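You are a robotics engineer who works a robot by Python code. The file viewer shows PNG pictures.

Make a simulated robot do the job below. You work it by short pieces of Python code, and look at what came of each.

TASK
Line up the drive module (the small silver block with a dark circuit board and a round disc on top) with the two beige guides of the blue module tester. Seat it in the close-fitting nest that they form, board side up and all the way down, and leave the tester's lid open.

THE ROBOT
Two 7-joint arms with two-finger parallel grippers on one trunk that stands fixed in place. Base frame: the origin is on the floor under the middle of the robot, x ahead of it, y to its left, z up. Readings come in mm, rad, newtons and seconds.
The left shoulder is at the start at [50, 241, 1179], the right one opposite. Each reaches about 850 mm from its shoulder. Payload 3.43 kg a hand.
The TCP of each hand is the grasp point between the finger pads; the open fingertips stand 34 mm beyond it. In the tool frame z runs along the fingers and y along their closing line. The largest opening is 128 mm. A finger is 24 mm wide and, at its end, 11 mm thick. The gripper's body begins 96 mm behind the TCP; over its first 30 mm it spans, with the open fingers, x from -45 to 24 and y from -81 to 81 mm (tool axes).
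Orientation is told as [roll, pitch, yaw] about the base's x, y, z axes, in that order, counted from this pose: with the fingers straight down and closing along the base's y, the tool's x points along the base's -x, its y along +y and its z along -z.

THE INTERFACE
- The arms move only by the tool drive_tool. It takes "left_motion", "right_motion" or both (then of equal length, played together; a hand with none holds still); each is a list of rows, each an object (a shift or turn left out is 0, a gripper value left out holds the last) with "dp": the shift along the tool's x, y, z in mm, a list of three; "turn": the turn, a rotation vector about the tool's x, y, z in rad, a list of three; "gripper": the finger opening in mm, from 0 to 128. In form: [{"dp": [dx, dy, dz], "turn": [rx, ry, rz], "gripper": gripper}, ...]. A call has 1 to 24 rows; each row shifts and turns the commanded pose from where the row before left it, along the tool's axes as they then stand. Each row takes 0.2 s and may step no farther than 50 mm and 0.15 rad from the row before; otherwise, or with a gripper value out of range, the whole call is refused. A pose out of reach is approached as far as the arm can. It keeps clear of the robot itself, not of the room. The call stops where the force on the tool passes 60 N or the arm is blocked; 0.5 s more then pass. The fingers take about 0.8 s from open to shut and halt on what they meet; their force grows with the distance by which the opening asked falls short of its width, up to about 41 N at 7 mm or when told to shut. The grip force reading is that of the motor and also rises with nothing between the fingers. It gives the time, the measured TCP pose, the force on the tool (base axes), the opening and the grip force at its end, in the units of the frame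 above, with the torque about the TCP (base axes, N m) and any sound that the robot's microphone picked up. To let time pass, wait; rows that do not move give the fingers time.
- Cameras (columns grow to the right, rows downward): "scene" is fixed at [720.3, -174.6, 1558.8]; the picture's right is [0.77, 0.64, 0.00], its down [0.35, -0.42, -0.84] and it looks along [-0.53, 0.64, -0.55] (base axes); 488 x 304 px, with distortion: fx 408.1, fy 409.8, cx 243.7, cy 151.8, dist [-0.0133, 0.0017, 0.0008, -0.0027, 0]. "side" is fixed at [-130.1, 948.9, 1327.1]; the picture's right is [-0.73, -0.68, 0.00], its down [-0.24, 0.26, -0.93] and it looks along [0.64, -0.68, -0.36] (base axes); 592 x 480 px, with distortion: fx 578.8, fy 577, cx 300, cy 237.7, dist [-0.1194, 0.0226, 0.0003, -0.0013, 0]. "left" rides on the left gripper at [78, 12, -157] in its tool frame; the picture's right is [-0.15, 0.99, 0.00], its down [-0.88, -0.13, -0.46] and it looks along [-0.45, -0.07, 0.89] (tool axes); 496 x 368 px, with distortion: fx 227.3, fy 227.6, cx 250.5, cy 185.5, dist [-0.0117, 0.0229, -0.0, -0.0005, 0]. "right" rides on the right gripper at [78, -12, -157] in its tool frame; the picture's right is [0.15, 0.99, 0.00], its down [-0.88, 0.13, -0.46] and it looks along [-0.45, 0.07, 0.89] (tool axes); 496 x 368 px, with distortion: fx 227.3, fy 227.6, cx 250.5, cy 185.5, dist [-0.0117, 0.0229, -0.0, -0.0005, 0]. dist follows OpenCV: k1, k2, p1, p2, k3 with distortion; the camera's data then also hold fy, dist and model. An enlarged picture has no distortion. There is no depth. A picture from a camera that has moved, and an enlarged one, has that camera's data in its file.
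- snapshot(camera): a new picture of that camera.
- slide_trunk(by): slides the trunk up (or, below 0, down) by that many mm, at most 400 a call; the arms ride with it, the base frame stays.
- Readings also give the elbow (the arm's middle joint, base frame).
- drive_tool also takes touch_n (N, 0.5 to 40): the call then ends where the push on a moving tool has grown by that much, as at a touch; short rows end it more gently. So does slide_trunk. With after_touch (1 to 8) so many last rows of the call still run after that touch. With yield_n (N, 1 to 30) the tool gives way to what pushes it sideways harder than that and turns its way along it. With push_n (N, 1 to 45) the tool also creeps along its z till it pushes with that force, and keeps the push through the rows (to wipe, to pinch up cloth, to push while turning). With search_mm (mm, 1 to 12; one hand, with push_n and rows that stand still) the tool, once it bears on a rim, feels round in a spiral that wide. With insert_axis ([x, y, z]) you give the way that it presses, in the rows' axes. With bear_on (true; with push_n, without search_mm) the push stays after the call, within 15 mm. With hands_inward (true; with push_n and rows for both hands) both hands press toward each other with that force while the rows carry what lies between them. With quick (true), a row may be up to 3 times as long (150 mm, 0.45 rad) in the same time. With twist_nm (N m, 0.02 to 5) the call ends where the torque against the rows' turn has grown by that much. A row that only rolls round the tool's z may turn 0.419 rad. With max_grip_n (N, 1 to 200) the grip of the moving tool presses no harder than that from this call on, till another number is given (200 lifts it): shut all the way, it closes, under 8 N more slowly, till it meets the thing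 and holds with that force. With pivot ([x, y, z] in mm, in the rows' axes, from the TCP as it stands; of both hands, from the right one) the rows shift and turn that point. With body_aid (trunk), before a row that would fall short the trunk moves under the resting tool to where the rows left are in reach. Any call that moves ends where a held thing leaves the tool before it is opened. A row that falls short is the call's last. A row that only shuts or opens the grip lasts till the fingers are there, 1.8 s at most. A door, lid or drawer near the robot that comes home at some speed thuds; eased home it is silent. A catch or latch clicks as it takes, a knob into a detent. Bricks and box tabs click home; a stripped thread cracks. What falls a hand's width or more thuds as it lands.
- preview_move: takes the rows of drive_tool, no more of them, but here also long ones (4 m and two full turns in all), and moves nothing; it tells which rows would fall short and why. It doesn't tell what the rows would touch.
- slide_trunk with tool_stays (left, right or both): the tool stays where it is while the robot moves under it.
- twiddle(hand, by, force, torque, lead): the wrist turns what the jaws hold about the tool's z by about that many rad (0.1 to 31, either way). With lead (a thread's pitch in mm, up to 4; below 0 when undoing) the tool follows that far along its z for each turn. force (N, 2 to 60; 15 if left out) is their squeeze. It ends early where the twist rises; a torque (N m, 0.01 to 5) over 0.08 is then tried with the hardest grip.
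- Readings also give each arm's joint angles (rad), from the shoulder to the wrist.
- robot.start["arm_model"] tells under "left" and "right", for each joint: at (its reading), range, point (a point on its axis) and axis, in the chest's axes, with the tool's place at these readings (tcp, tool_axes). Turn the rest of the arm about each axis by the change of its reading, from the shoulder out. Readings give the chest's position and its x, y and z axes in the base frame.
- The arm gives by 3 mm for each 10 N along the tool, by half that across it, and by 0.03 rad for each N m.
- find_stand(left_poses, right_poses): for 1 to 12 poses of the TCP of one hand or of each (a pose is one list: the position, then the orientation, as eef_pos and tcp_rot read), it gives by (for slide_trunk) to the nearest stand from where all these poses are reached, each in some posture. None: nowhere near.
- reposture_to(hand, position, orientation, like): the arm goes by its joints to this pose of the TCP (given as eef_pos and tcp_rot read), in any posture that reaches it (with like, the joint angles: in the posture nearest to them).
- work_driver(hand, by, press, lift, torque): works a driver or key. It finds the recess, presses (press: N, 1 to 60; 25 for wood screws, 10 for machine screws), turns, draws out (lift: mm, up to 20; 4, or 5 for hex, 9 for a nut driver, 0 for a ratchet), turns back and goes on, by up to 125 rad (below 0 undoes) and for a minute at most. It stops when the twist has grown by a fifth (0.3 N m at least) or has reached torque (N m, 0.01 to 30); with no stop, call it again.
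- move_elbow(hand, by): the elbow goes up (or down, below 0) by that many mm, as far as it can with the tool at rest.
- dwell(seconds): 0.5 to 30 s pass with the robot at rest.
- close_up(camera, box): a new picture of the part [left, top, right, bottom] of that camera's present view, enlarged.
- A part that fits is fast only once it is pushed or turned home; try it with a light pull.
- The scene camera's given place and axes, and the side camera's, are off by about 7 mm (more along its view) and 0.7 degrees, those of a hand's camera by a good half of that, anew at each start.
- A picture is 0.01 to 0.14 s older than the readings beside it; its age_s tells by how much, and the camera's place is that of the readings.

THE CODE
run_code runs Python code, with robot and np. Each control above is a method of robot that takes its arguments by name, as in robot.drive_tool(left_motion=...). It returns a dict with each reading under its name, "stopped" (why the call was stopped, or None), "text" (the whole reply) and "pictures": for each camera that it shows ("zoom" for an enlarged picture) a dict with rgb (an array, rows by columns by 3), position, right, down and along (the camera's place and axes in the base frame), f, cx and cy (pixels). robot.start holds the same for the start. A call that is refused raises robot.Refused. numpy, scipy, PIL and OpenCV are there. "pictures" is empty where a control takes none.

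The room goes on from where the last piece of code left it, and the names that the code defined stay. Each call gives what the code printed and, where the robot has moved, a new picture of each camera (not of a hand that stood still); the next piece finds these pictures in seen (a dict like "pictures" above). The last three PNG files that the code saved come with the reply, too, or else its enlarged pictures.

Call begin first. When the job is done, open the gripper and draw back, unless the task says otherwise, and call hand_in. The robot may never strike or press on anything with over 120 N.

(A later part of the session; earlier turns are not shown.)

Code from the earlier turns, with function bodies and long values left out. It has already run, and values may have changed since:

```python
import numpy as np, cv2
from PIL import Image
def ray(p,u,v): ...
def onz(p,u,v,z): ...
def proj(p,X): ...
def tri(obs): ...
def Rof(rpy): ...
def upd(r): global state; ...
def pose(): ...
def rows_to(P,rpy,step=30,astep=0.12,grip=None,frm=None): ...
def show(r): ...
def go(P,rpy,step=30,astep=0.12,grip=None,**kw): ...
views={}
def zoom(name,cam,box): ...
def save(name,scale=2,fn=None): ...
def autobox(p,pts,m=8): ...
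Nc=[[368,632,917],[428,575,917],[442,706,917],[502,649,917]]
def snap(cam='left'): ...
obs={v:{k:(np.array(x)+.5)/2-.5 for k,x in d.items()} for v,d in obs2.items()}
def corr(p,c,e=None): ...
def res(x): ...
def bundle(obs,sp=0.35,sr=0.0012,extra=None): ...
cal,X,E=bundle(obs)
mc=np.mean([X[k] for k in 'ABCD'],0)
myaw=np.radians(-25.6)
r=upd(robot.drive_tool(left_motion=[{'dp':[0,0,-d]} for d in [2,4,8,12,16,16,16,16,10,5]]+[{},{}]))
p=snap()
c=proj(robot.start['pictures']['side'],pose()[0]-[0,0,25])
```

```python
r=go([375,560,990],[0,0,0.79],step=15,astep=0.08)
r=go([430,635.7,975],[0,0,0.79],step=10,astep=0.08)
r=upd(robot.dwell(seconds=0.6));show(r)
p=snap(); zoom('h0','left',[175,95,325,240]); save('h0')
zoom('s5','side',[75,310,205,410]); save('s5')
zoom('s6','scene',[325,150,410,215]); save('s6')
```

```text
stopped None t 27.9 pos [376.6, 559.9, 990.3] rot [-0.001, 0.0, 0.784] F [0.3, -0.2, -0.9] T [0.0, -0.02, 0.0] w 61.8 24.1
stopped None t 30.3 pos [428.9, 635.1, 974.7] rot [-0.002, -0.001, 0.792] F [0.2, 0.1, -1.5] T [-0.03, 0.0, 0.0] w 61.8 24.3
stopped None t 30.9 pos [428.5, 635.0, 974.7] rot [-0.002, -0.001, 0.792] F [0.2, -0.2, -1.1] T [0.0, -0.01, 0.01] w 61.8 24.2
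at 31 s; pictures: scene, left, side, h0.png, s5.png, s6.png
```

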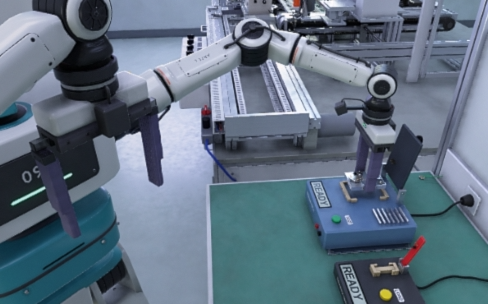

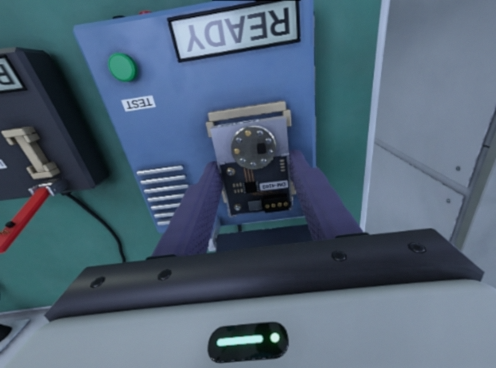

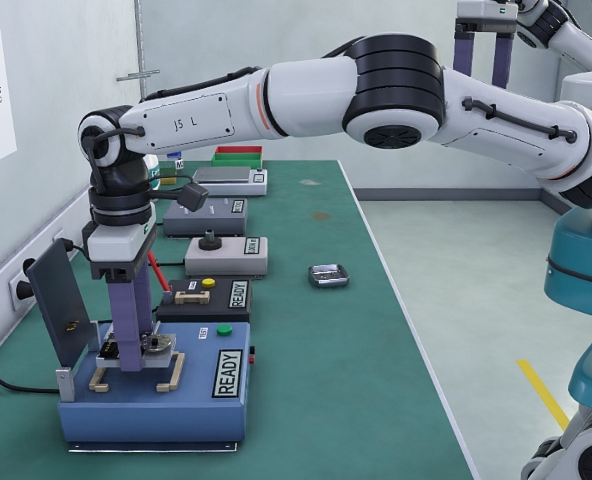

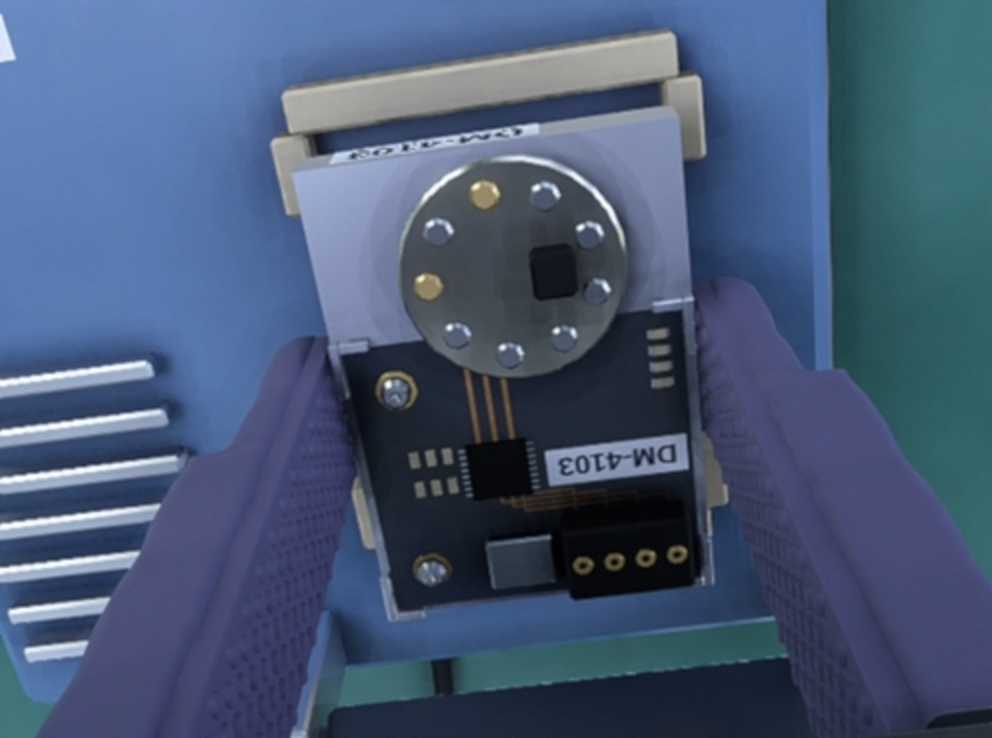

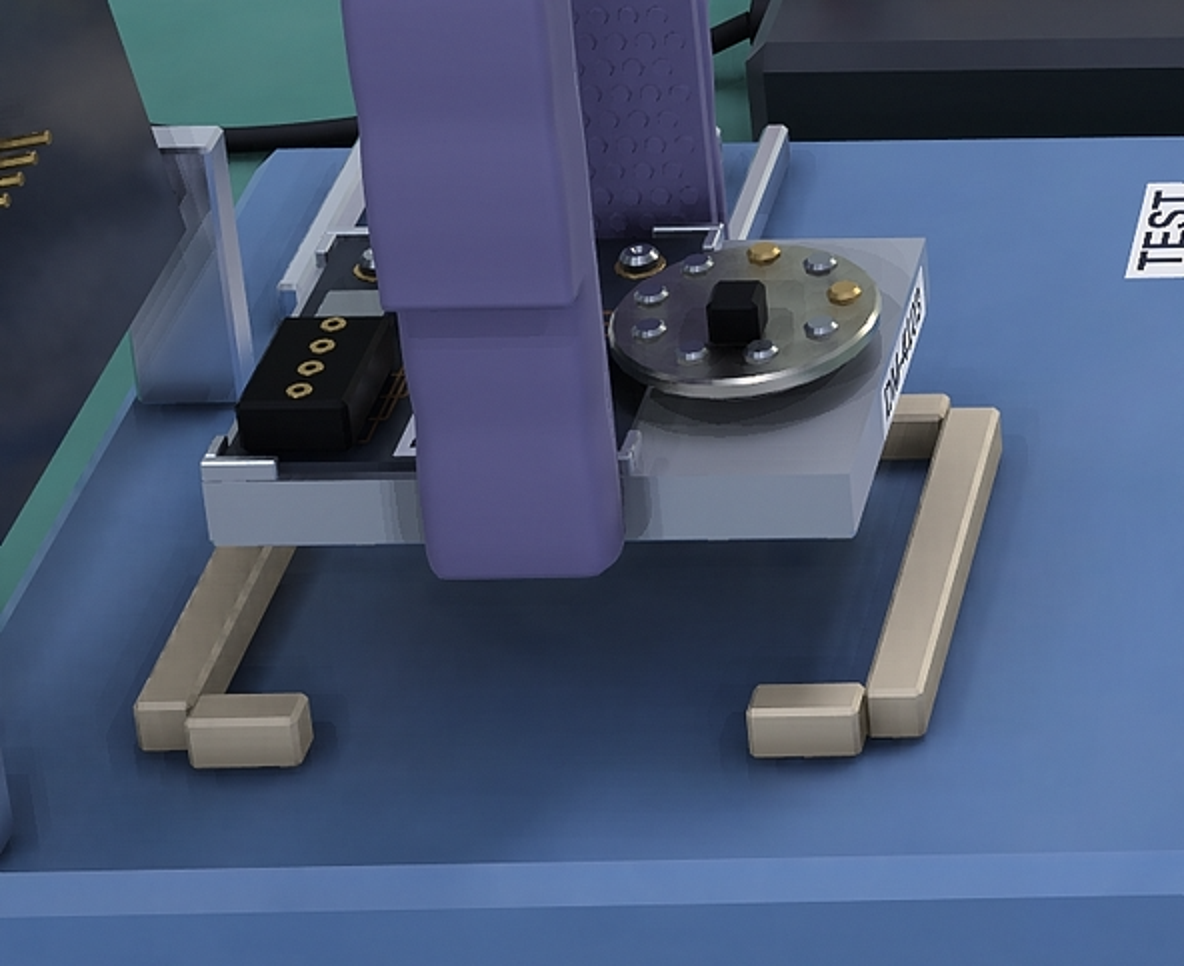

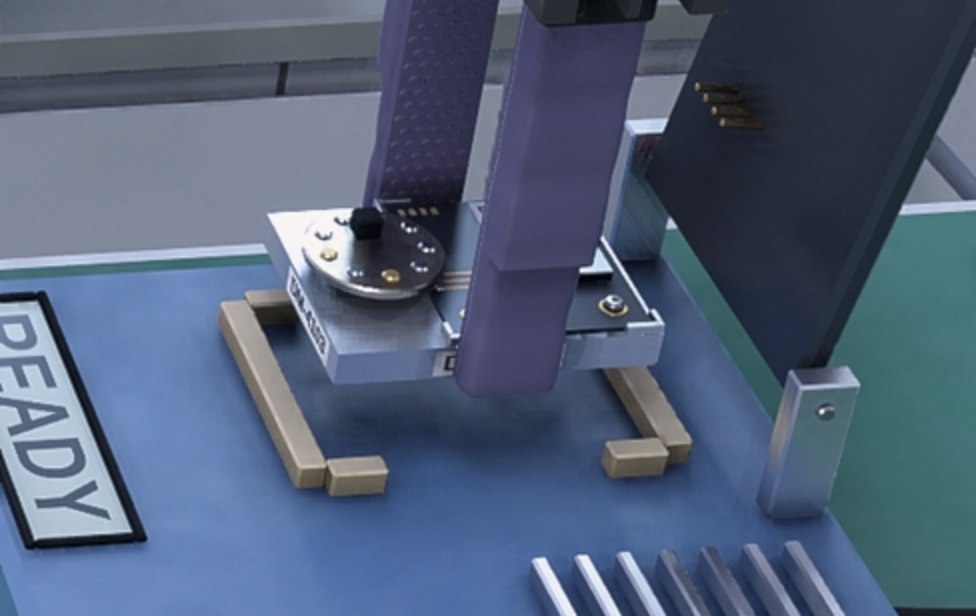

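```python
h=lambda d:{k:(np.array(x)+.5)/2-.5 for k,x in d.items()}
obs['m5']=h(dict(A=(303,190),B=(678,131),C=(400,638),D=(717,595),R1=(588,575),R4=(680,563),G1=(487,208),G2=(435,298),S1=(404,407),S2=(440,588)))
obs['m6']=h(dict(A=(301,185),B=(702,127),C=(404,648),D=(736,609),R1=(601,591),R4=(698,579),G1=(499,207),G2=(441,302),S1=(408,413),S2=(445,599)))
def extra(c,X):
    zt=np.mean([X[k][2] for k in('T1','T2','T3','T4')])
    return [(X['A'][2]-860)/.5,(X['B'][2]-860)/.5]+[(X[k][2]-zt)/.1 for k in('T1','T2','T3','T4')]
cal,X,E=bundle(obs,sp=0.6,sr=0.001,extra=extra)
for k in X: print(k,X[k])
for a,b in ['AB','CD','AC','BD',('T1','T2'),('T3','T4'),('T1','T3'),('T2','T4')]:
    d=X[b]-X[a]; print(a,b,np.linalg.norm(d[:2]),np.degrees(np.arctan2(d[1],d[0])))
nc=np.mean([X[k] for k in('T1','T2','T3','T4')],0); print('nest',nc)
# module in tool frame
g=h(dict(A=(236,116),B=(706,49),C=(357,659),D=(746,613),R1=(588,591),R4=(702,578),G1=(467,143),G2=(400,254),S1=(361,383),S2=(405,600)))
q=corr(views['g0'],cal); Rt=Rof(views['g0']['rpy'])
MT={k:Rt.T@(onz(q,*g[k],X[k][2])-views['g0']['tcp']) for k in g}
for k in 'ABCD': print(k,MT[k])
print('centre in tool',np.mean([MT[k] for k in 'ABCD'],0))
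def rect(name,z,c0,yaw,half=(62,50),s=8):
    q=corr(views[name],cal); ex=np.array([np.cos(yaw),np.sin(yaw),0]); ey=np.array([-ex[1],ex[0],0])
    a=np.arange(-half[0]*s,half[0]*s+1)/s; b=np.arange(-half[1]*s,half[1]*s+1)/s
    Aa,Bb=np.meshgrid(a,b); P=np.array([c0[0],c0[1],z])+Aa[...,None]*ex+Bb[...,None]*ey-q['position']
    w=P@q['along']; u=q['cx']+q['f']*(P@q['right'])/w; v=q['cy']+q['f']*(P@q['down'])/w
    return cv2.remap(views[name]['rgb'],u.astype('f4'),v.astype('f4'),cv2.INTER_CUBIC)[::-1].copy()
Image.fromarray(rect('n4',nc[2],nc,0.79)).save('r_n4.png')
im=rect('h0',nc[2],nc,0.79)
def draw_mod(im,name,c0,yaw,half=(62,50),s=8):
    v=views[name];ex=np.array([np.cos(yaw),np.sin(yaw),0]); ey=np.array([-ex[1],ex[0],0]);pts=[]
    for k in 'ABDC':
        P=v['tcp']+Rof(v['rpy'])@MT[k]-c0; pts.append([(P@ex+half[0])*s,(half[1]-P@ey)*s]); print(k,round(P@ex,2),round(P@ey,2))
    cv2.polylines(im,[np.round(pts).astype('i4')],True,(255,0,0),1); return im
Image.fromarray(draw_mod(im,'h0',nc,0.79)).save('r_h0.png')
```

```text
[ 2.96 -1.13 -3.26] [6.37 3.47 2.7 ] chi 125.16756006782137 134
sd [0.72 0.67 1.11 1.59 1.76 4.48 0.67 0.56 0.44]
m1 [ 0.63  1.1  -0.26] [ 0.67 -0.37 -0.91]
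m2 [ 0.05 -0.66 -0.32] [-0.2  -0.12 -0.36]
m3 [-1.36 -0.03 -0.08] [-0.06  0.59  0.53]
m4 [ 0.28  0.14 -0.29] [0.07 0.06 0.87]
n3 [ 0.03 -1.35 -0.32] [-0.51  0.04  0.27]
n4 [-0.53  1.12 -0.07] [0.08 0.23 0.57]
n1 [0.63 0.71 0.06] [-0.28 -0.29 -1.06]
m0 [-0.17  0.13  0.43] [0.07 0.26 0.1 ]
n0 [-0.13 -0.49  0.33] [ 0.13 -0.15  0.08]
m5 [0.82 0.15 0.62] [-0.07 -0.32  0.03]
m6 [-0.25 -0.83 -0.02] [-0.12  0.07 -0.18]
A [280.45 440.27 859.89]
B [307.36 496.24 860.06]
C [357.75 403.23 862.83]
D [384.32 458.73 863.05]
G1 [298.68 465.15 868.62]
G2 [305.92 449.4  868.5 ]
R1 [363.61 442.46 869.54]
R4 [370.85 457.71 869.71]
S1 [319.74 432.32 863.6 ]
S2 [353.13 416.19 863.18]
T1 [429.15 583.68 918.48]
T2 [377.66 635.17 918.54]
T3 [481.66 636.47 918.53]
T4 [430.01 687.57 918.54]
A B 62.102039016107696 64.32307616225461
C D 61.52923346344842 64.4199498209951
A C 85.71808538348532 -25.601898230147597
B D 85.6152197816661 -25.98520380729937
T1 T2 72.82064413627718 134.99852285782643
T3 T4 72.65766730024023 135.3079042783607
T1 T3 74.45651187018481 45.155348040327354
T2 T4 74.0639141609139 45.029280979131464
nest [429.62 635.73 918.52]
A [ 43.41 -29.28  26.81]
B [42.89 32.94 26.52]
C [-42.37 -29.32  23.79]
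D [-42.49  32.03  23.45]
centre in tool [ 0.36  1.59 25.14]
A -44.63 -29.13
B -44.24 33.09
D 41.14 32.35
C 41.15 -29.0
at 31 s; pictures: r_n4.png, r_h0.png
```

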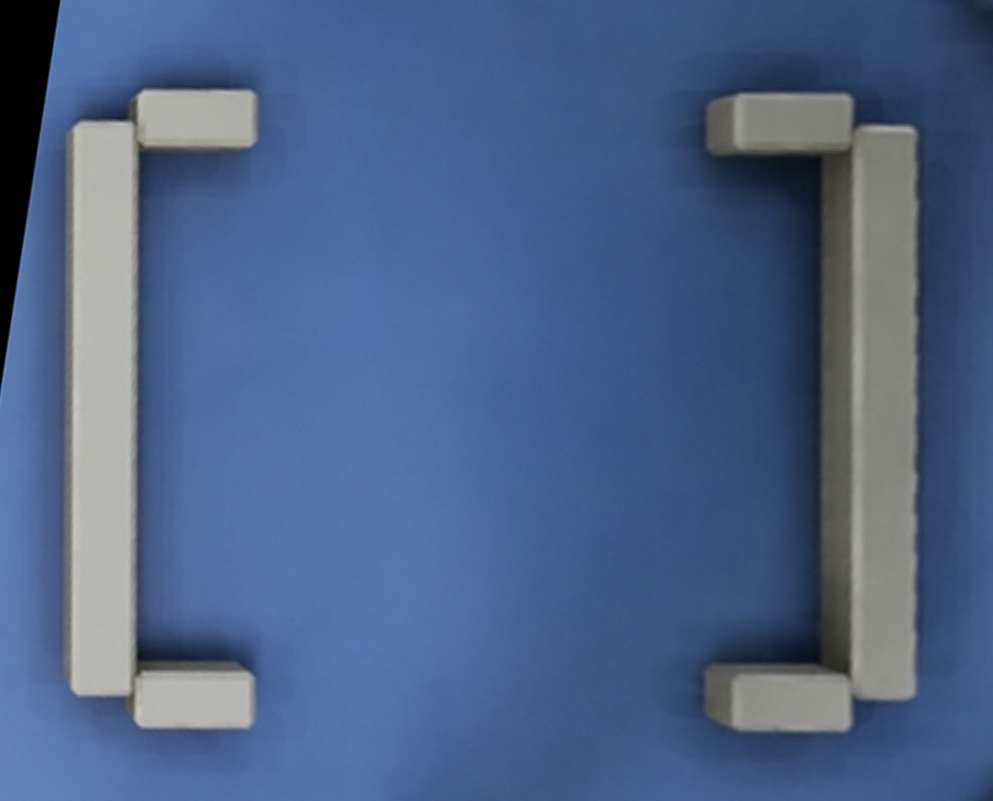

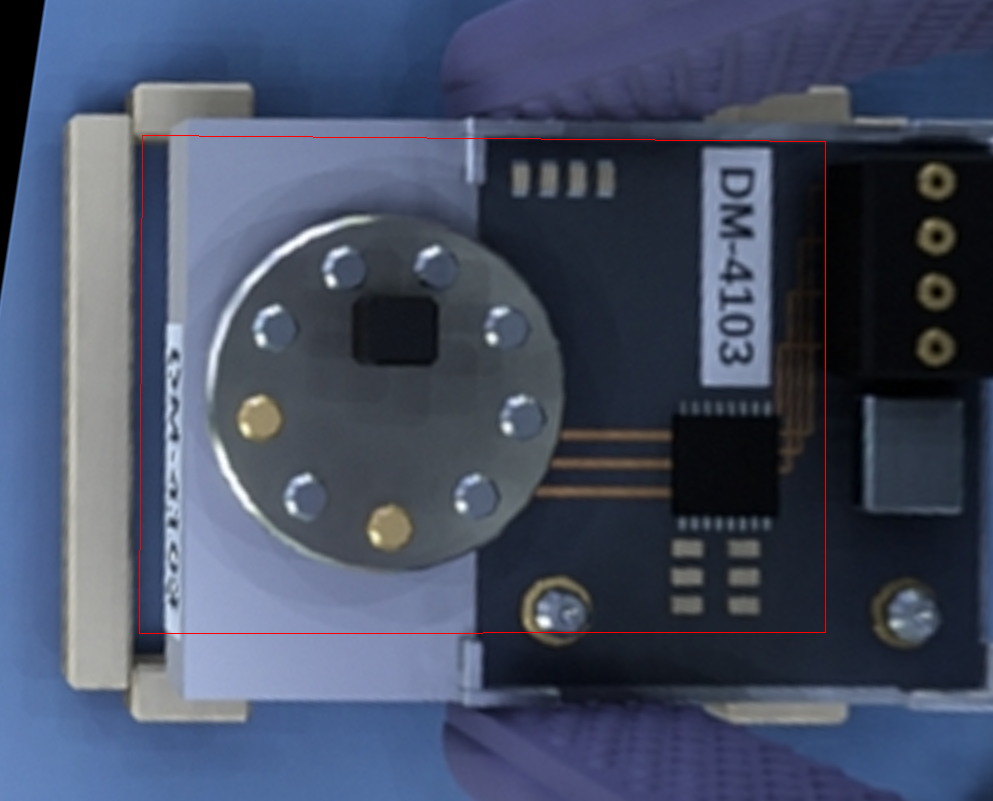

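```python
r=upd(robot.drive_tool(left_motion=[{'dp':[-0.8,-2.2,4]},{'dp':[0,0,5]},{'dp':[0,0,4]},{'dp':[0,0,3]},{},{},{}],touch_n=3));show(r)
zoom('h1','left',[175,95,325,240])
Image.fromarray(draw_mod(rect('h1',nc[2],nc,0.79),'h1',nc,0.79)).save('r_h1.png')
zoom('s5','side',[75,310,205,410]); save('s5')
zoom('s6','scene',[325,150,410,215]); save('s6')
```

```text
stopped None t 32.5 pos [431.3, 634.8, 959.6] rot [-0.002, -0.001, 0.792] F [0.0, 0.2, -1.1] T [0.0, 0.04, 0.02] w 61.8 24.5
A -42.8 -31.26
B -42.41 30.96
D 42.97 30.22
C 42.97 -31.13
at 33 s; pictures: scene, left, side, r_h1.png, s5.png, s6.png
```

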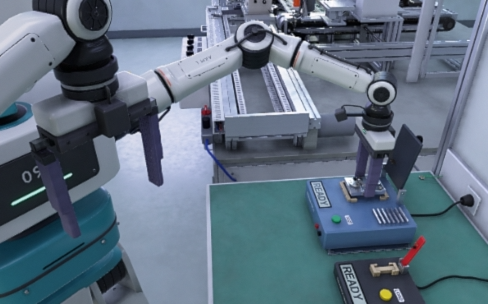

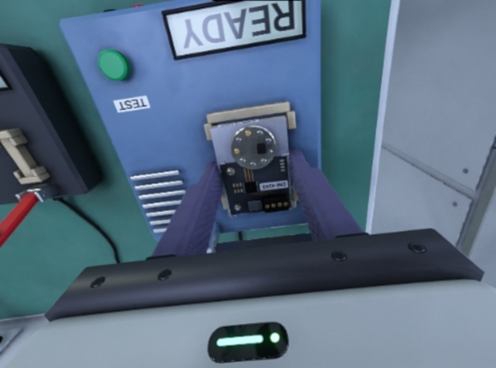

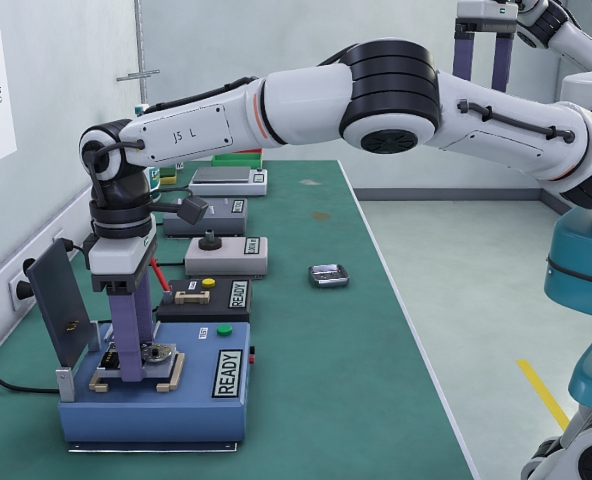

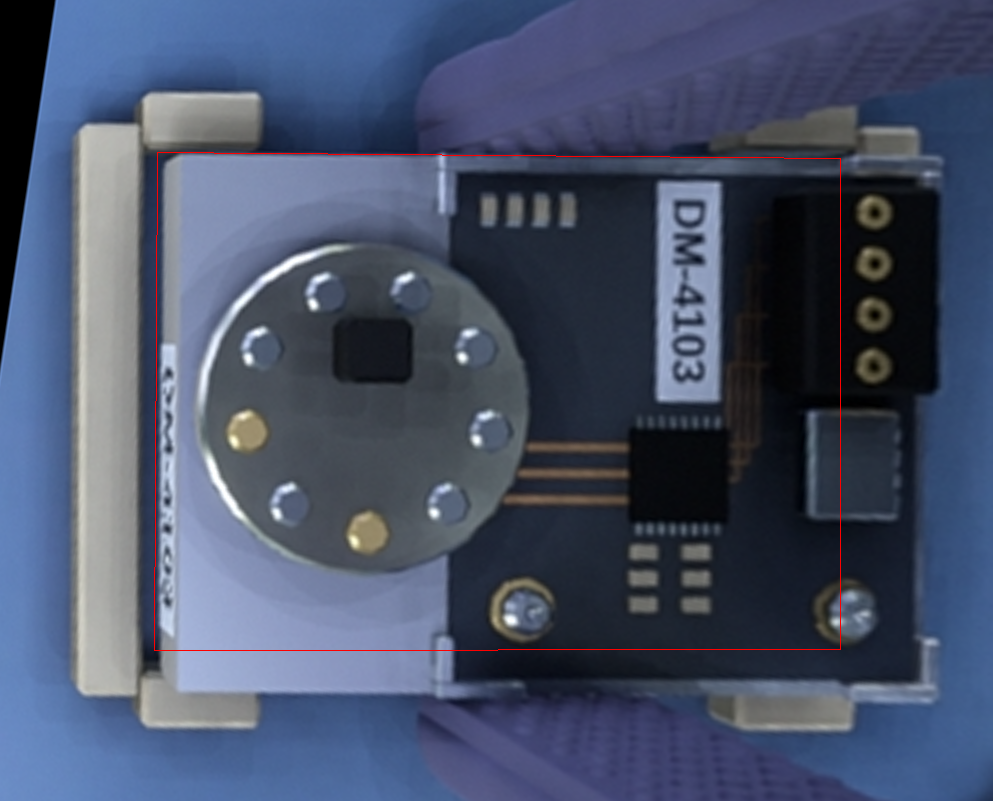

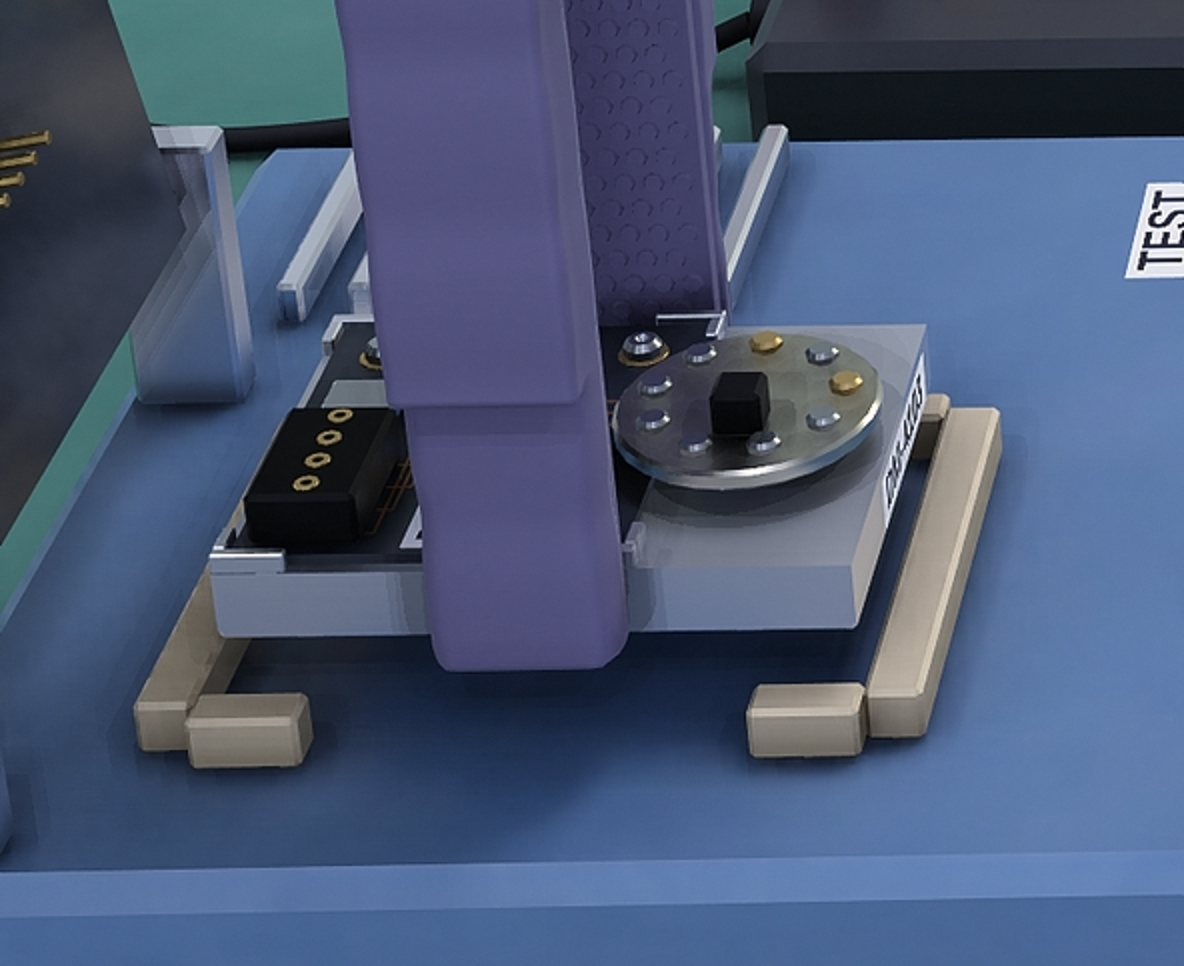

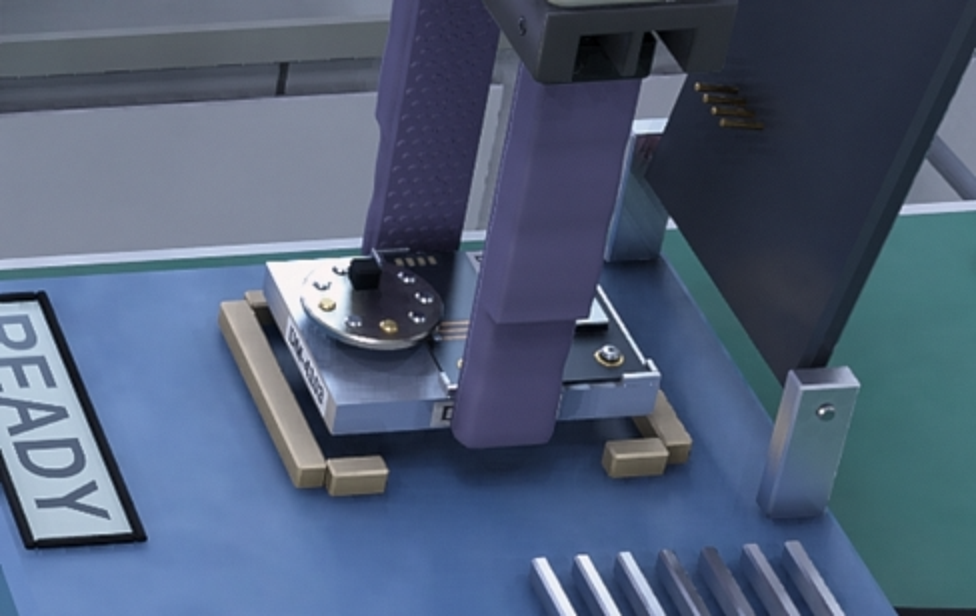

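```python
r=upd(robot.drive_tool(left_motion=[{'dp':[0,-1.0,1.5]},{'dp':[0,0,1]},{},{}],touch_n=3));show(r)
zoom('h2','left',[175,95,325,240])
Image.fromarray(draw_mod(rect('h2',nc[2],nc,0.79),'h2',nc,0.79)).save('r_h2.png')
r=upd(robot.drive_tool(left_motion=[{'dp':[0,0,0.8]}]*20,touch_n=3));show(r)
zoom('h3','left',[175,95,325,240])
Image.fromarray(draw_mod(rect('h3',nc[2],nc,0.79),'h3',nc,0.79)).save('r_h3.png')
zoom('s5','side',[75,310,205,410]); save('s5')
```

```text
stopped None t 33.5 pos [432.5, 634.2, 957.3] rot [-0.002, -0.001, 0.792] F [0.3, 0.6, -0.7] T [0.01, -0.03, -0.01] w 61.8 24.0
A -42.38 -32.54
B -41.99 29.68
D 43.39 28.95
C 43.39 -32.4
stopped stopped in row 18 (left hand): the force on the tool changed by as much as was asked; the commanded pose now lies on the row's line, as far along as the tool got t 37.6 pos [432.6, 635.5, 944.5] rot [-0.002, -0.001, 0.792] F [-0.3, 0.3, -0.6] T [0.01, 0.05, -0.01] w 61.8 24.3
A -41.39 -31.7
B -41.0 30.53
D 44.38 29.79
C 44.39 -31.56
at 38 s; pictures: scene, left, side, r_h2.png, r_h3.png, s5.png
```

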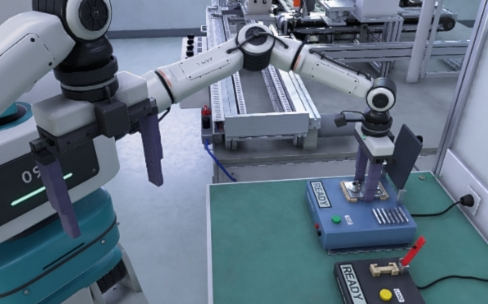

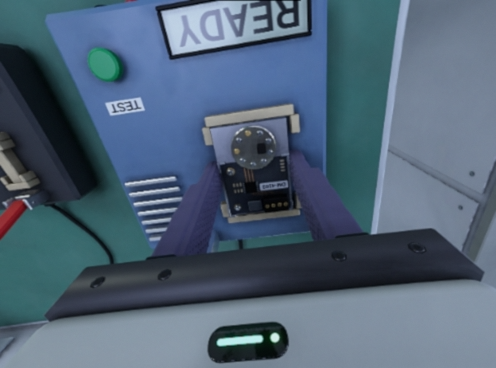

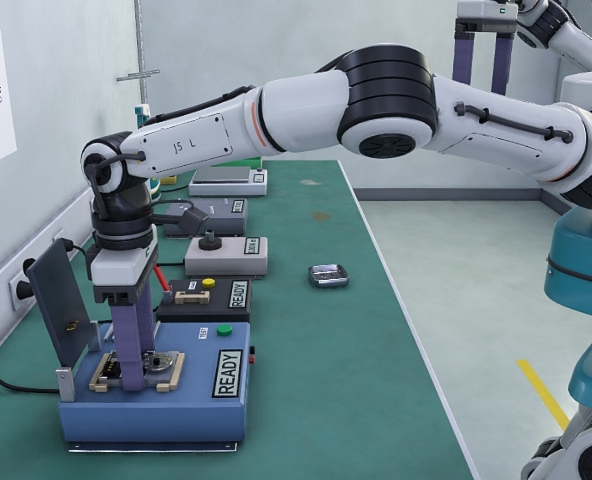

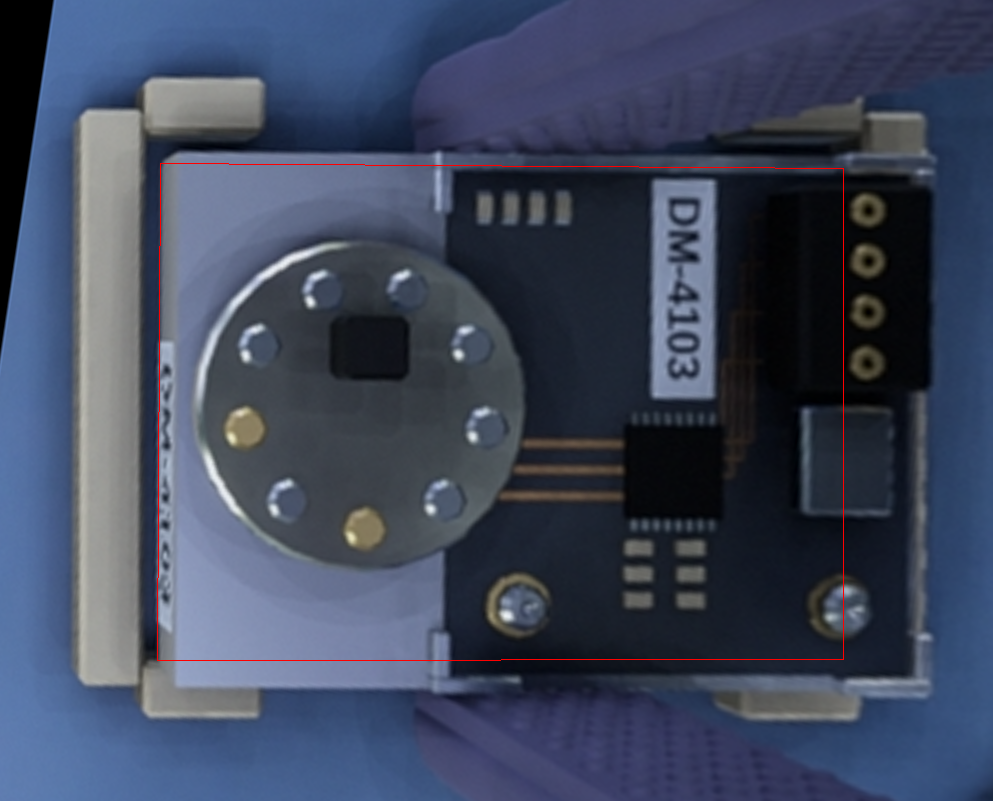

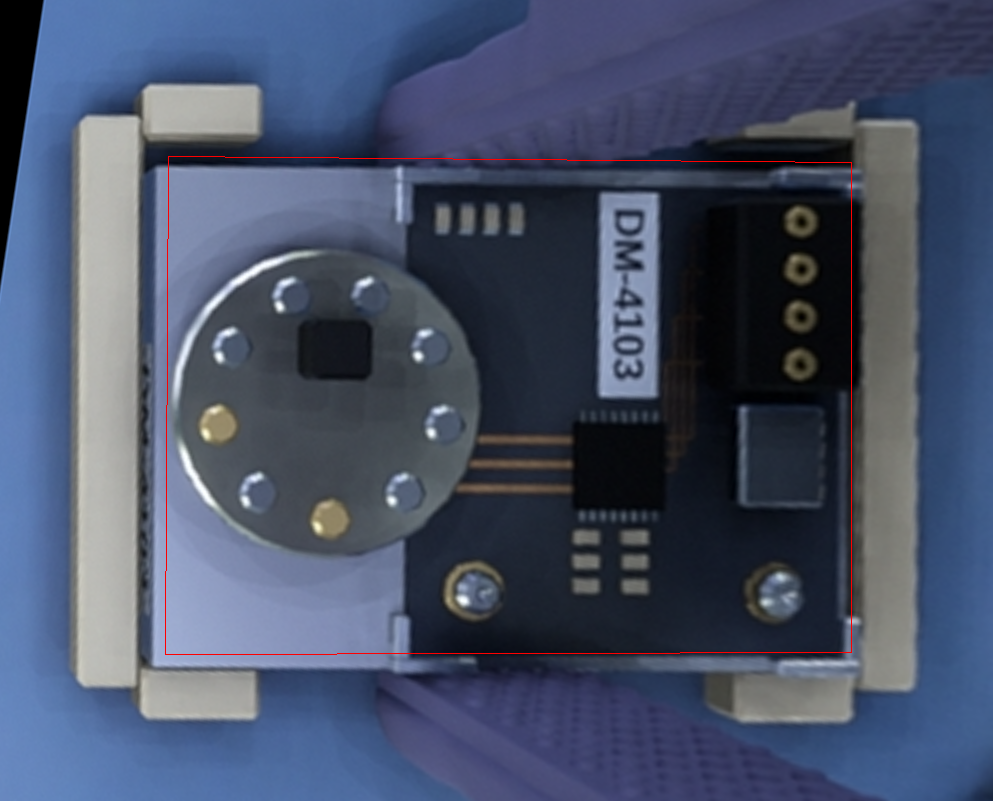

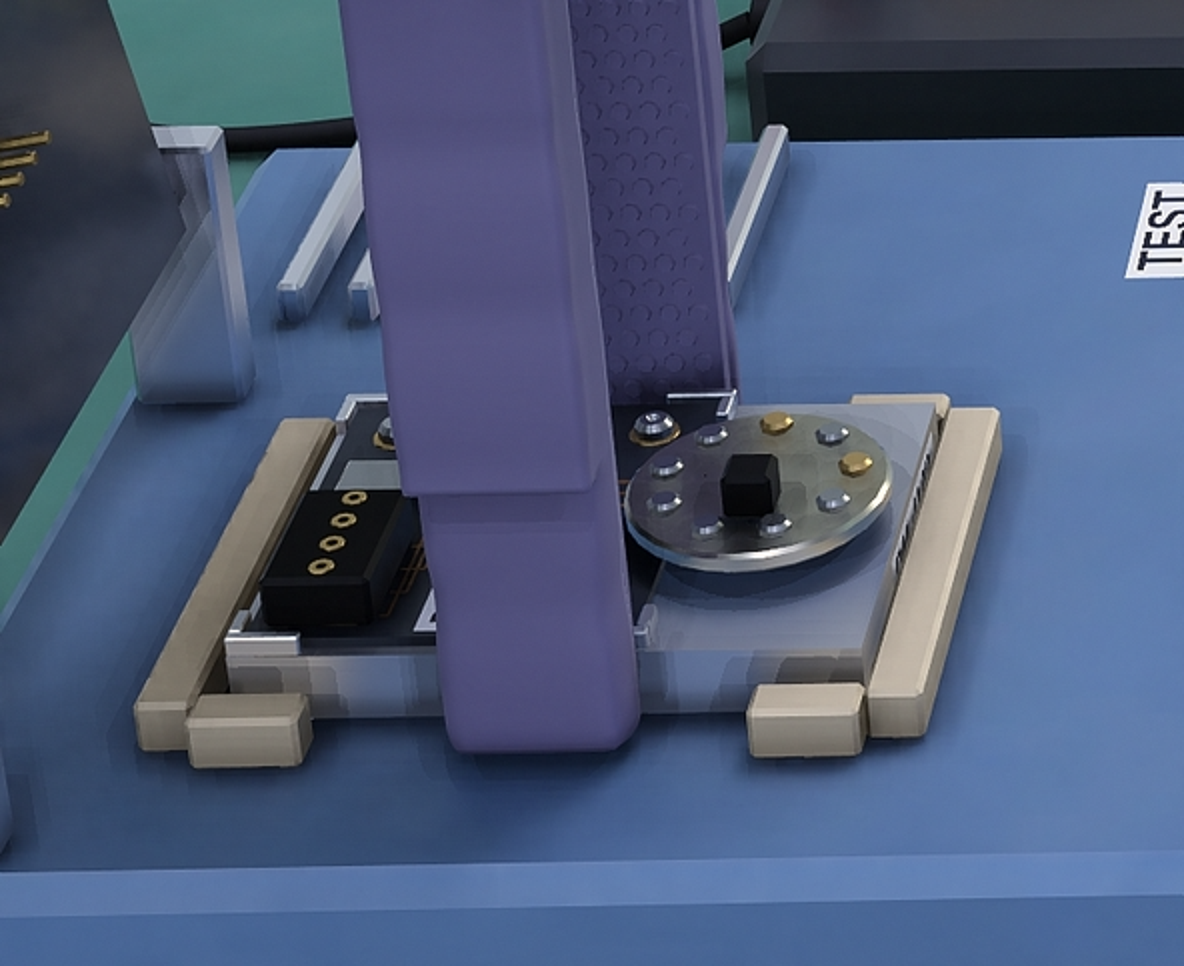

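```python
r=upd(robot.drive_tool(left_motion=[{'dp':[0,0,-0.8]},{'dp':[0,0.7,0]},{'dp':[0,0.6,0]},{},{}]));show(r)
r=upd(robot.drive_tool(left_motion=[{}]*10,push_n=6));show(r);print(r['text'][-300:])
r=upd(robot.dwell(seconds=0.6));show(r)
zoom('h3','left',[175,95,325,240])
Image.fromarray(rect('h3',nc[2],nc,0.79)).save('r_h3.png')
zoom('s5','side',[75,310,205,410]); save('s5')
zoom('s6','scene',[325,150,410,215]); save('s6')
```

```text
stopped None t 38.7 pos [430.7, 634.8, 947.3] rot [-0.002, -0.001, 0.792] F [0.4, 0.2, -1.2] T [0.02, 0.0, 0.03] w 61.8 24.4
stopped None t 40.9 pos [432.4, 634.7, 945.3] rot [-0.002, -0.001, 0.79] F [-1.1, 0.8, 4.2] T [-0.05, 0.12, 0.03] w 61.8 24.2
52, -1.185, 1.538, -1.04, 1.948, -1.452]
right_elbow: [321.4, -238.5, 1339.0]
left joints allow a turn about the tool's z of: [3.491, -2.793]
trunk travel left (down, up): [-354.0, 47.0]
chest position: [0.5, -1.3, 1182.5]
chest axes: [[1.0, 0.0, 0.0005], [0.0, 1.0, 0.0004], [-0.0005, -0.0004, 1.0]]
stopped None t 41.5 pos [432.4, 634.7, 945.3] rot [-0.002, -0.001, 0.79] F [-1.4, 0.3, 4.7] T [-0.07, 0.12, 0.0] w 61.8 24.5
at 42 s; pictures: scene, side, r_h3.png, s5.png, s6.png
```

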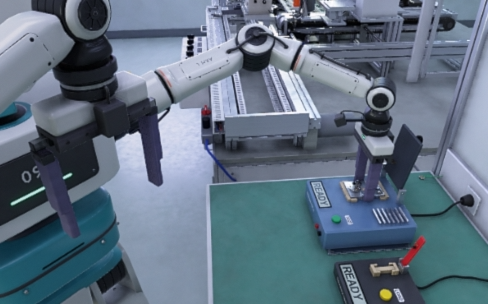

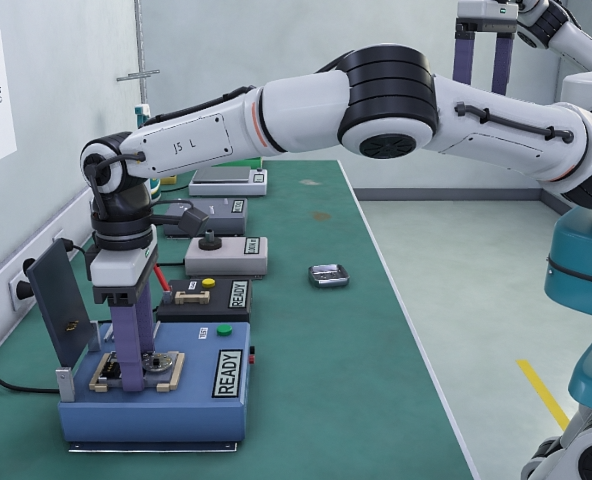

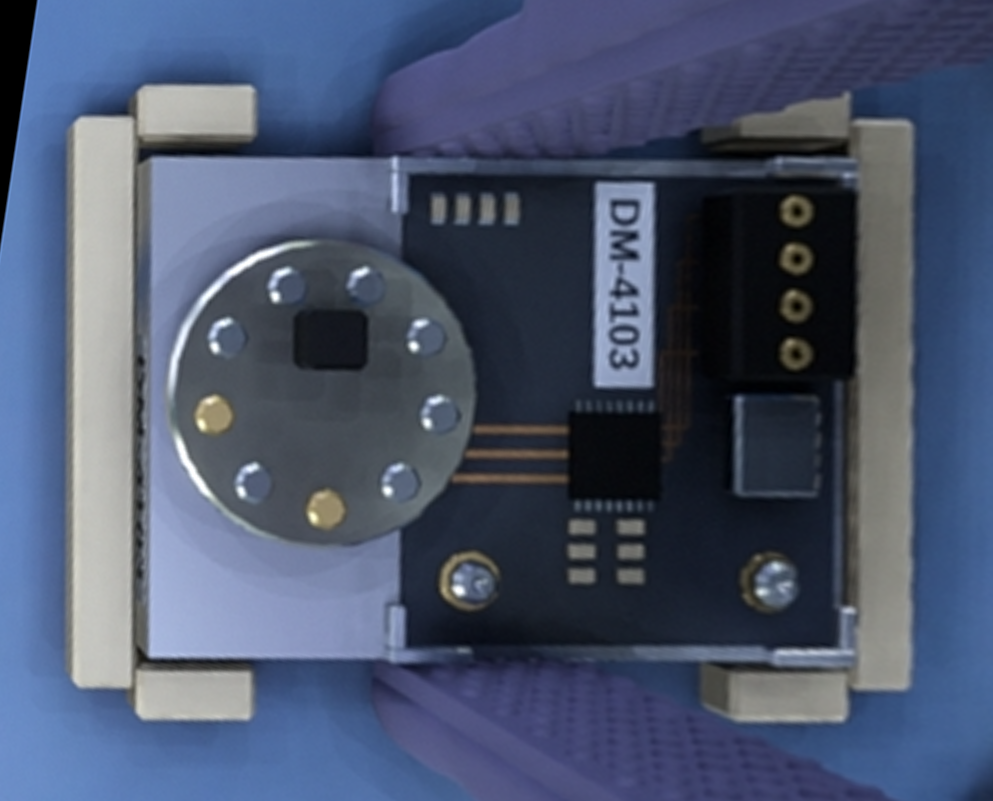

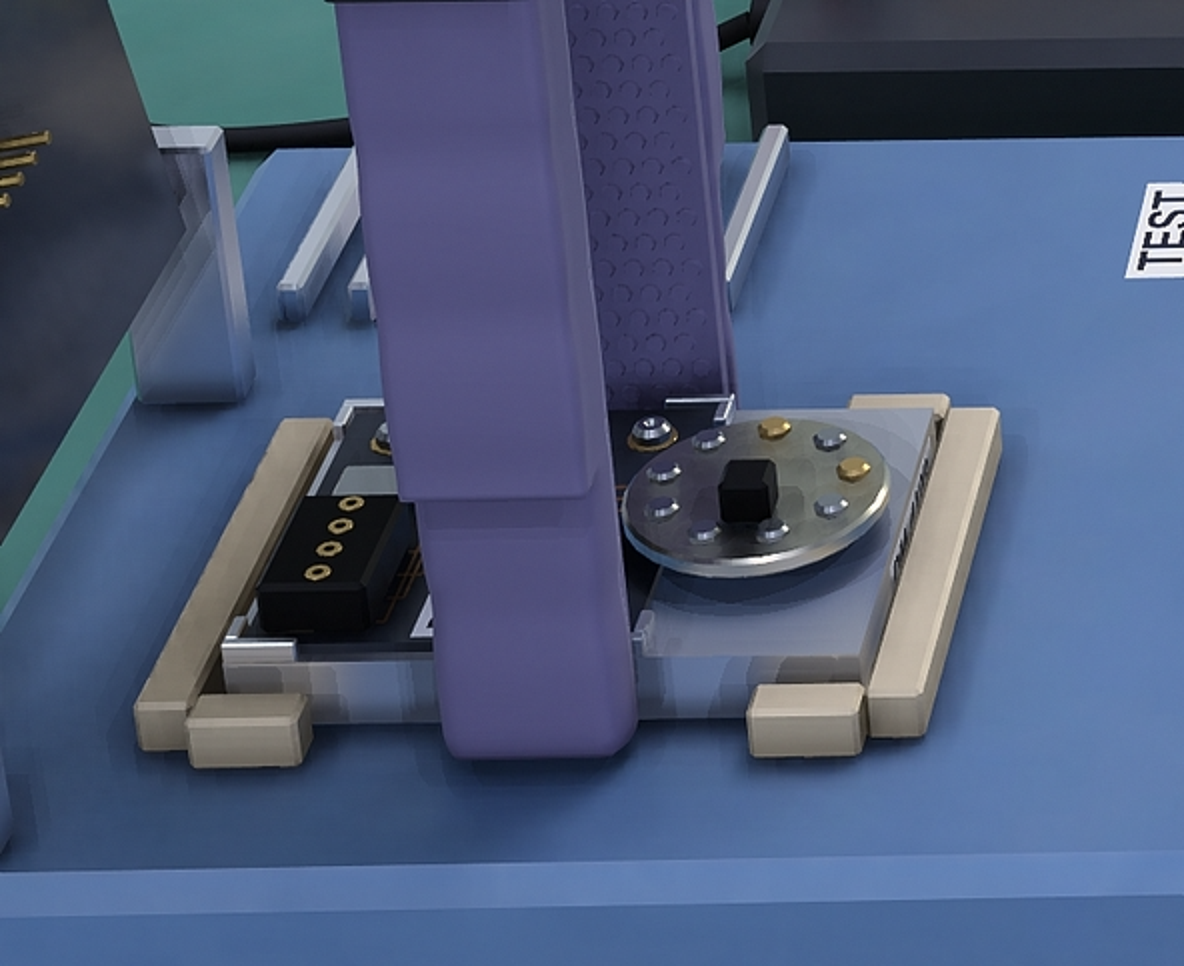

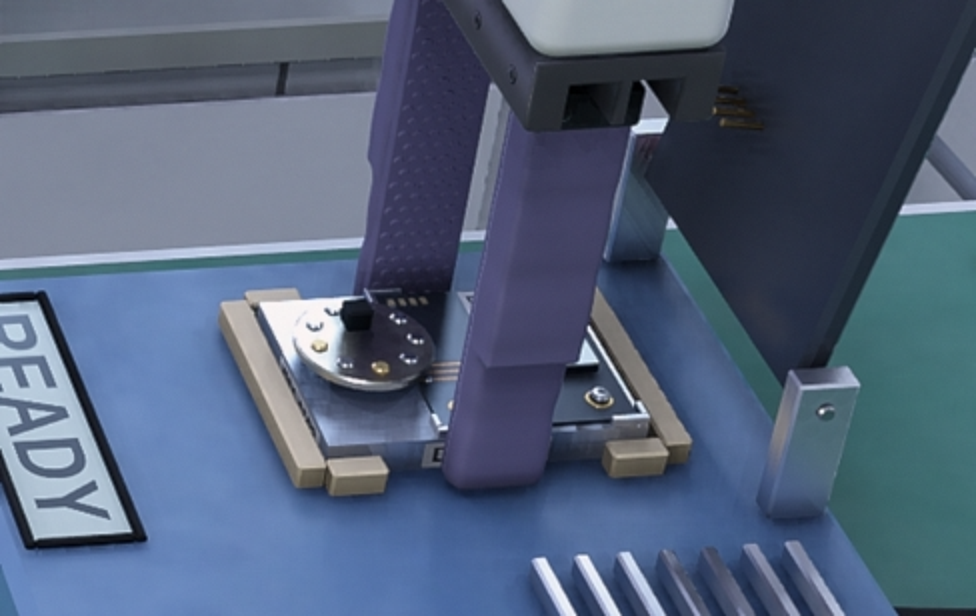

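```python
r=upd(robot.drive_tool(left_motion=[{'dp':[0,0,-1.2]},{},{}]));show(r)
r=upd(robot.drive_tool(left_motion=[{'gripper':80},{},{},{}]));show(r)
assert r['left_grip_width']>76
r=upd(robot.drive_tool(left_motion=[{'dp':[0,0,-d]} for d in [3,6,10,15,15,10]]+[{},{}]));show(r)
p=snap(); zoom('e0','left',autobox(p,Nc)); save('e0')
zoom('s5','side',[75,310,205,410]); save('s5')
zoom('s6','scene',[325,150,410,215]); save('s6')
```

```text
stopped None t 42.2 pos [432.5, 634.6, 945.3] rot [-0.002, -0.001, 0.79] F [-0.2, -0.2, 3.9] T [-0.05, 0.12, -0.02] w 61.8 24.5
stopped None t 44.0 pos [432.6, 634.6, 945.4] rot [-0.002, -0.001, 0.792] F [0.1, -0.4, -0.7] T [0.01, 0.02, 0.0] w 79.5 0.1
stopped None t 45.7 pos [430.6, 633.4, 1002.4] rot [-0.002, -0.001, 0.792] F [1.5, 0.5, -0.1] T [-0.01, 0.05, 0.0] w 79.5 0.2
at 46 s; pictures: scene, left, side, e0.png, s5.png, s6.png
```

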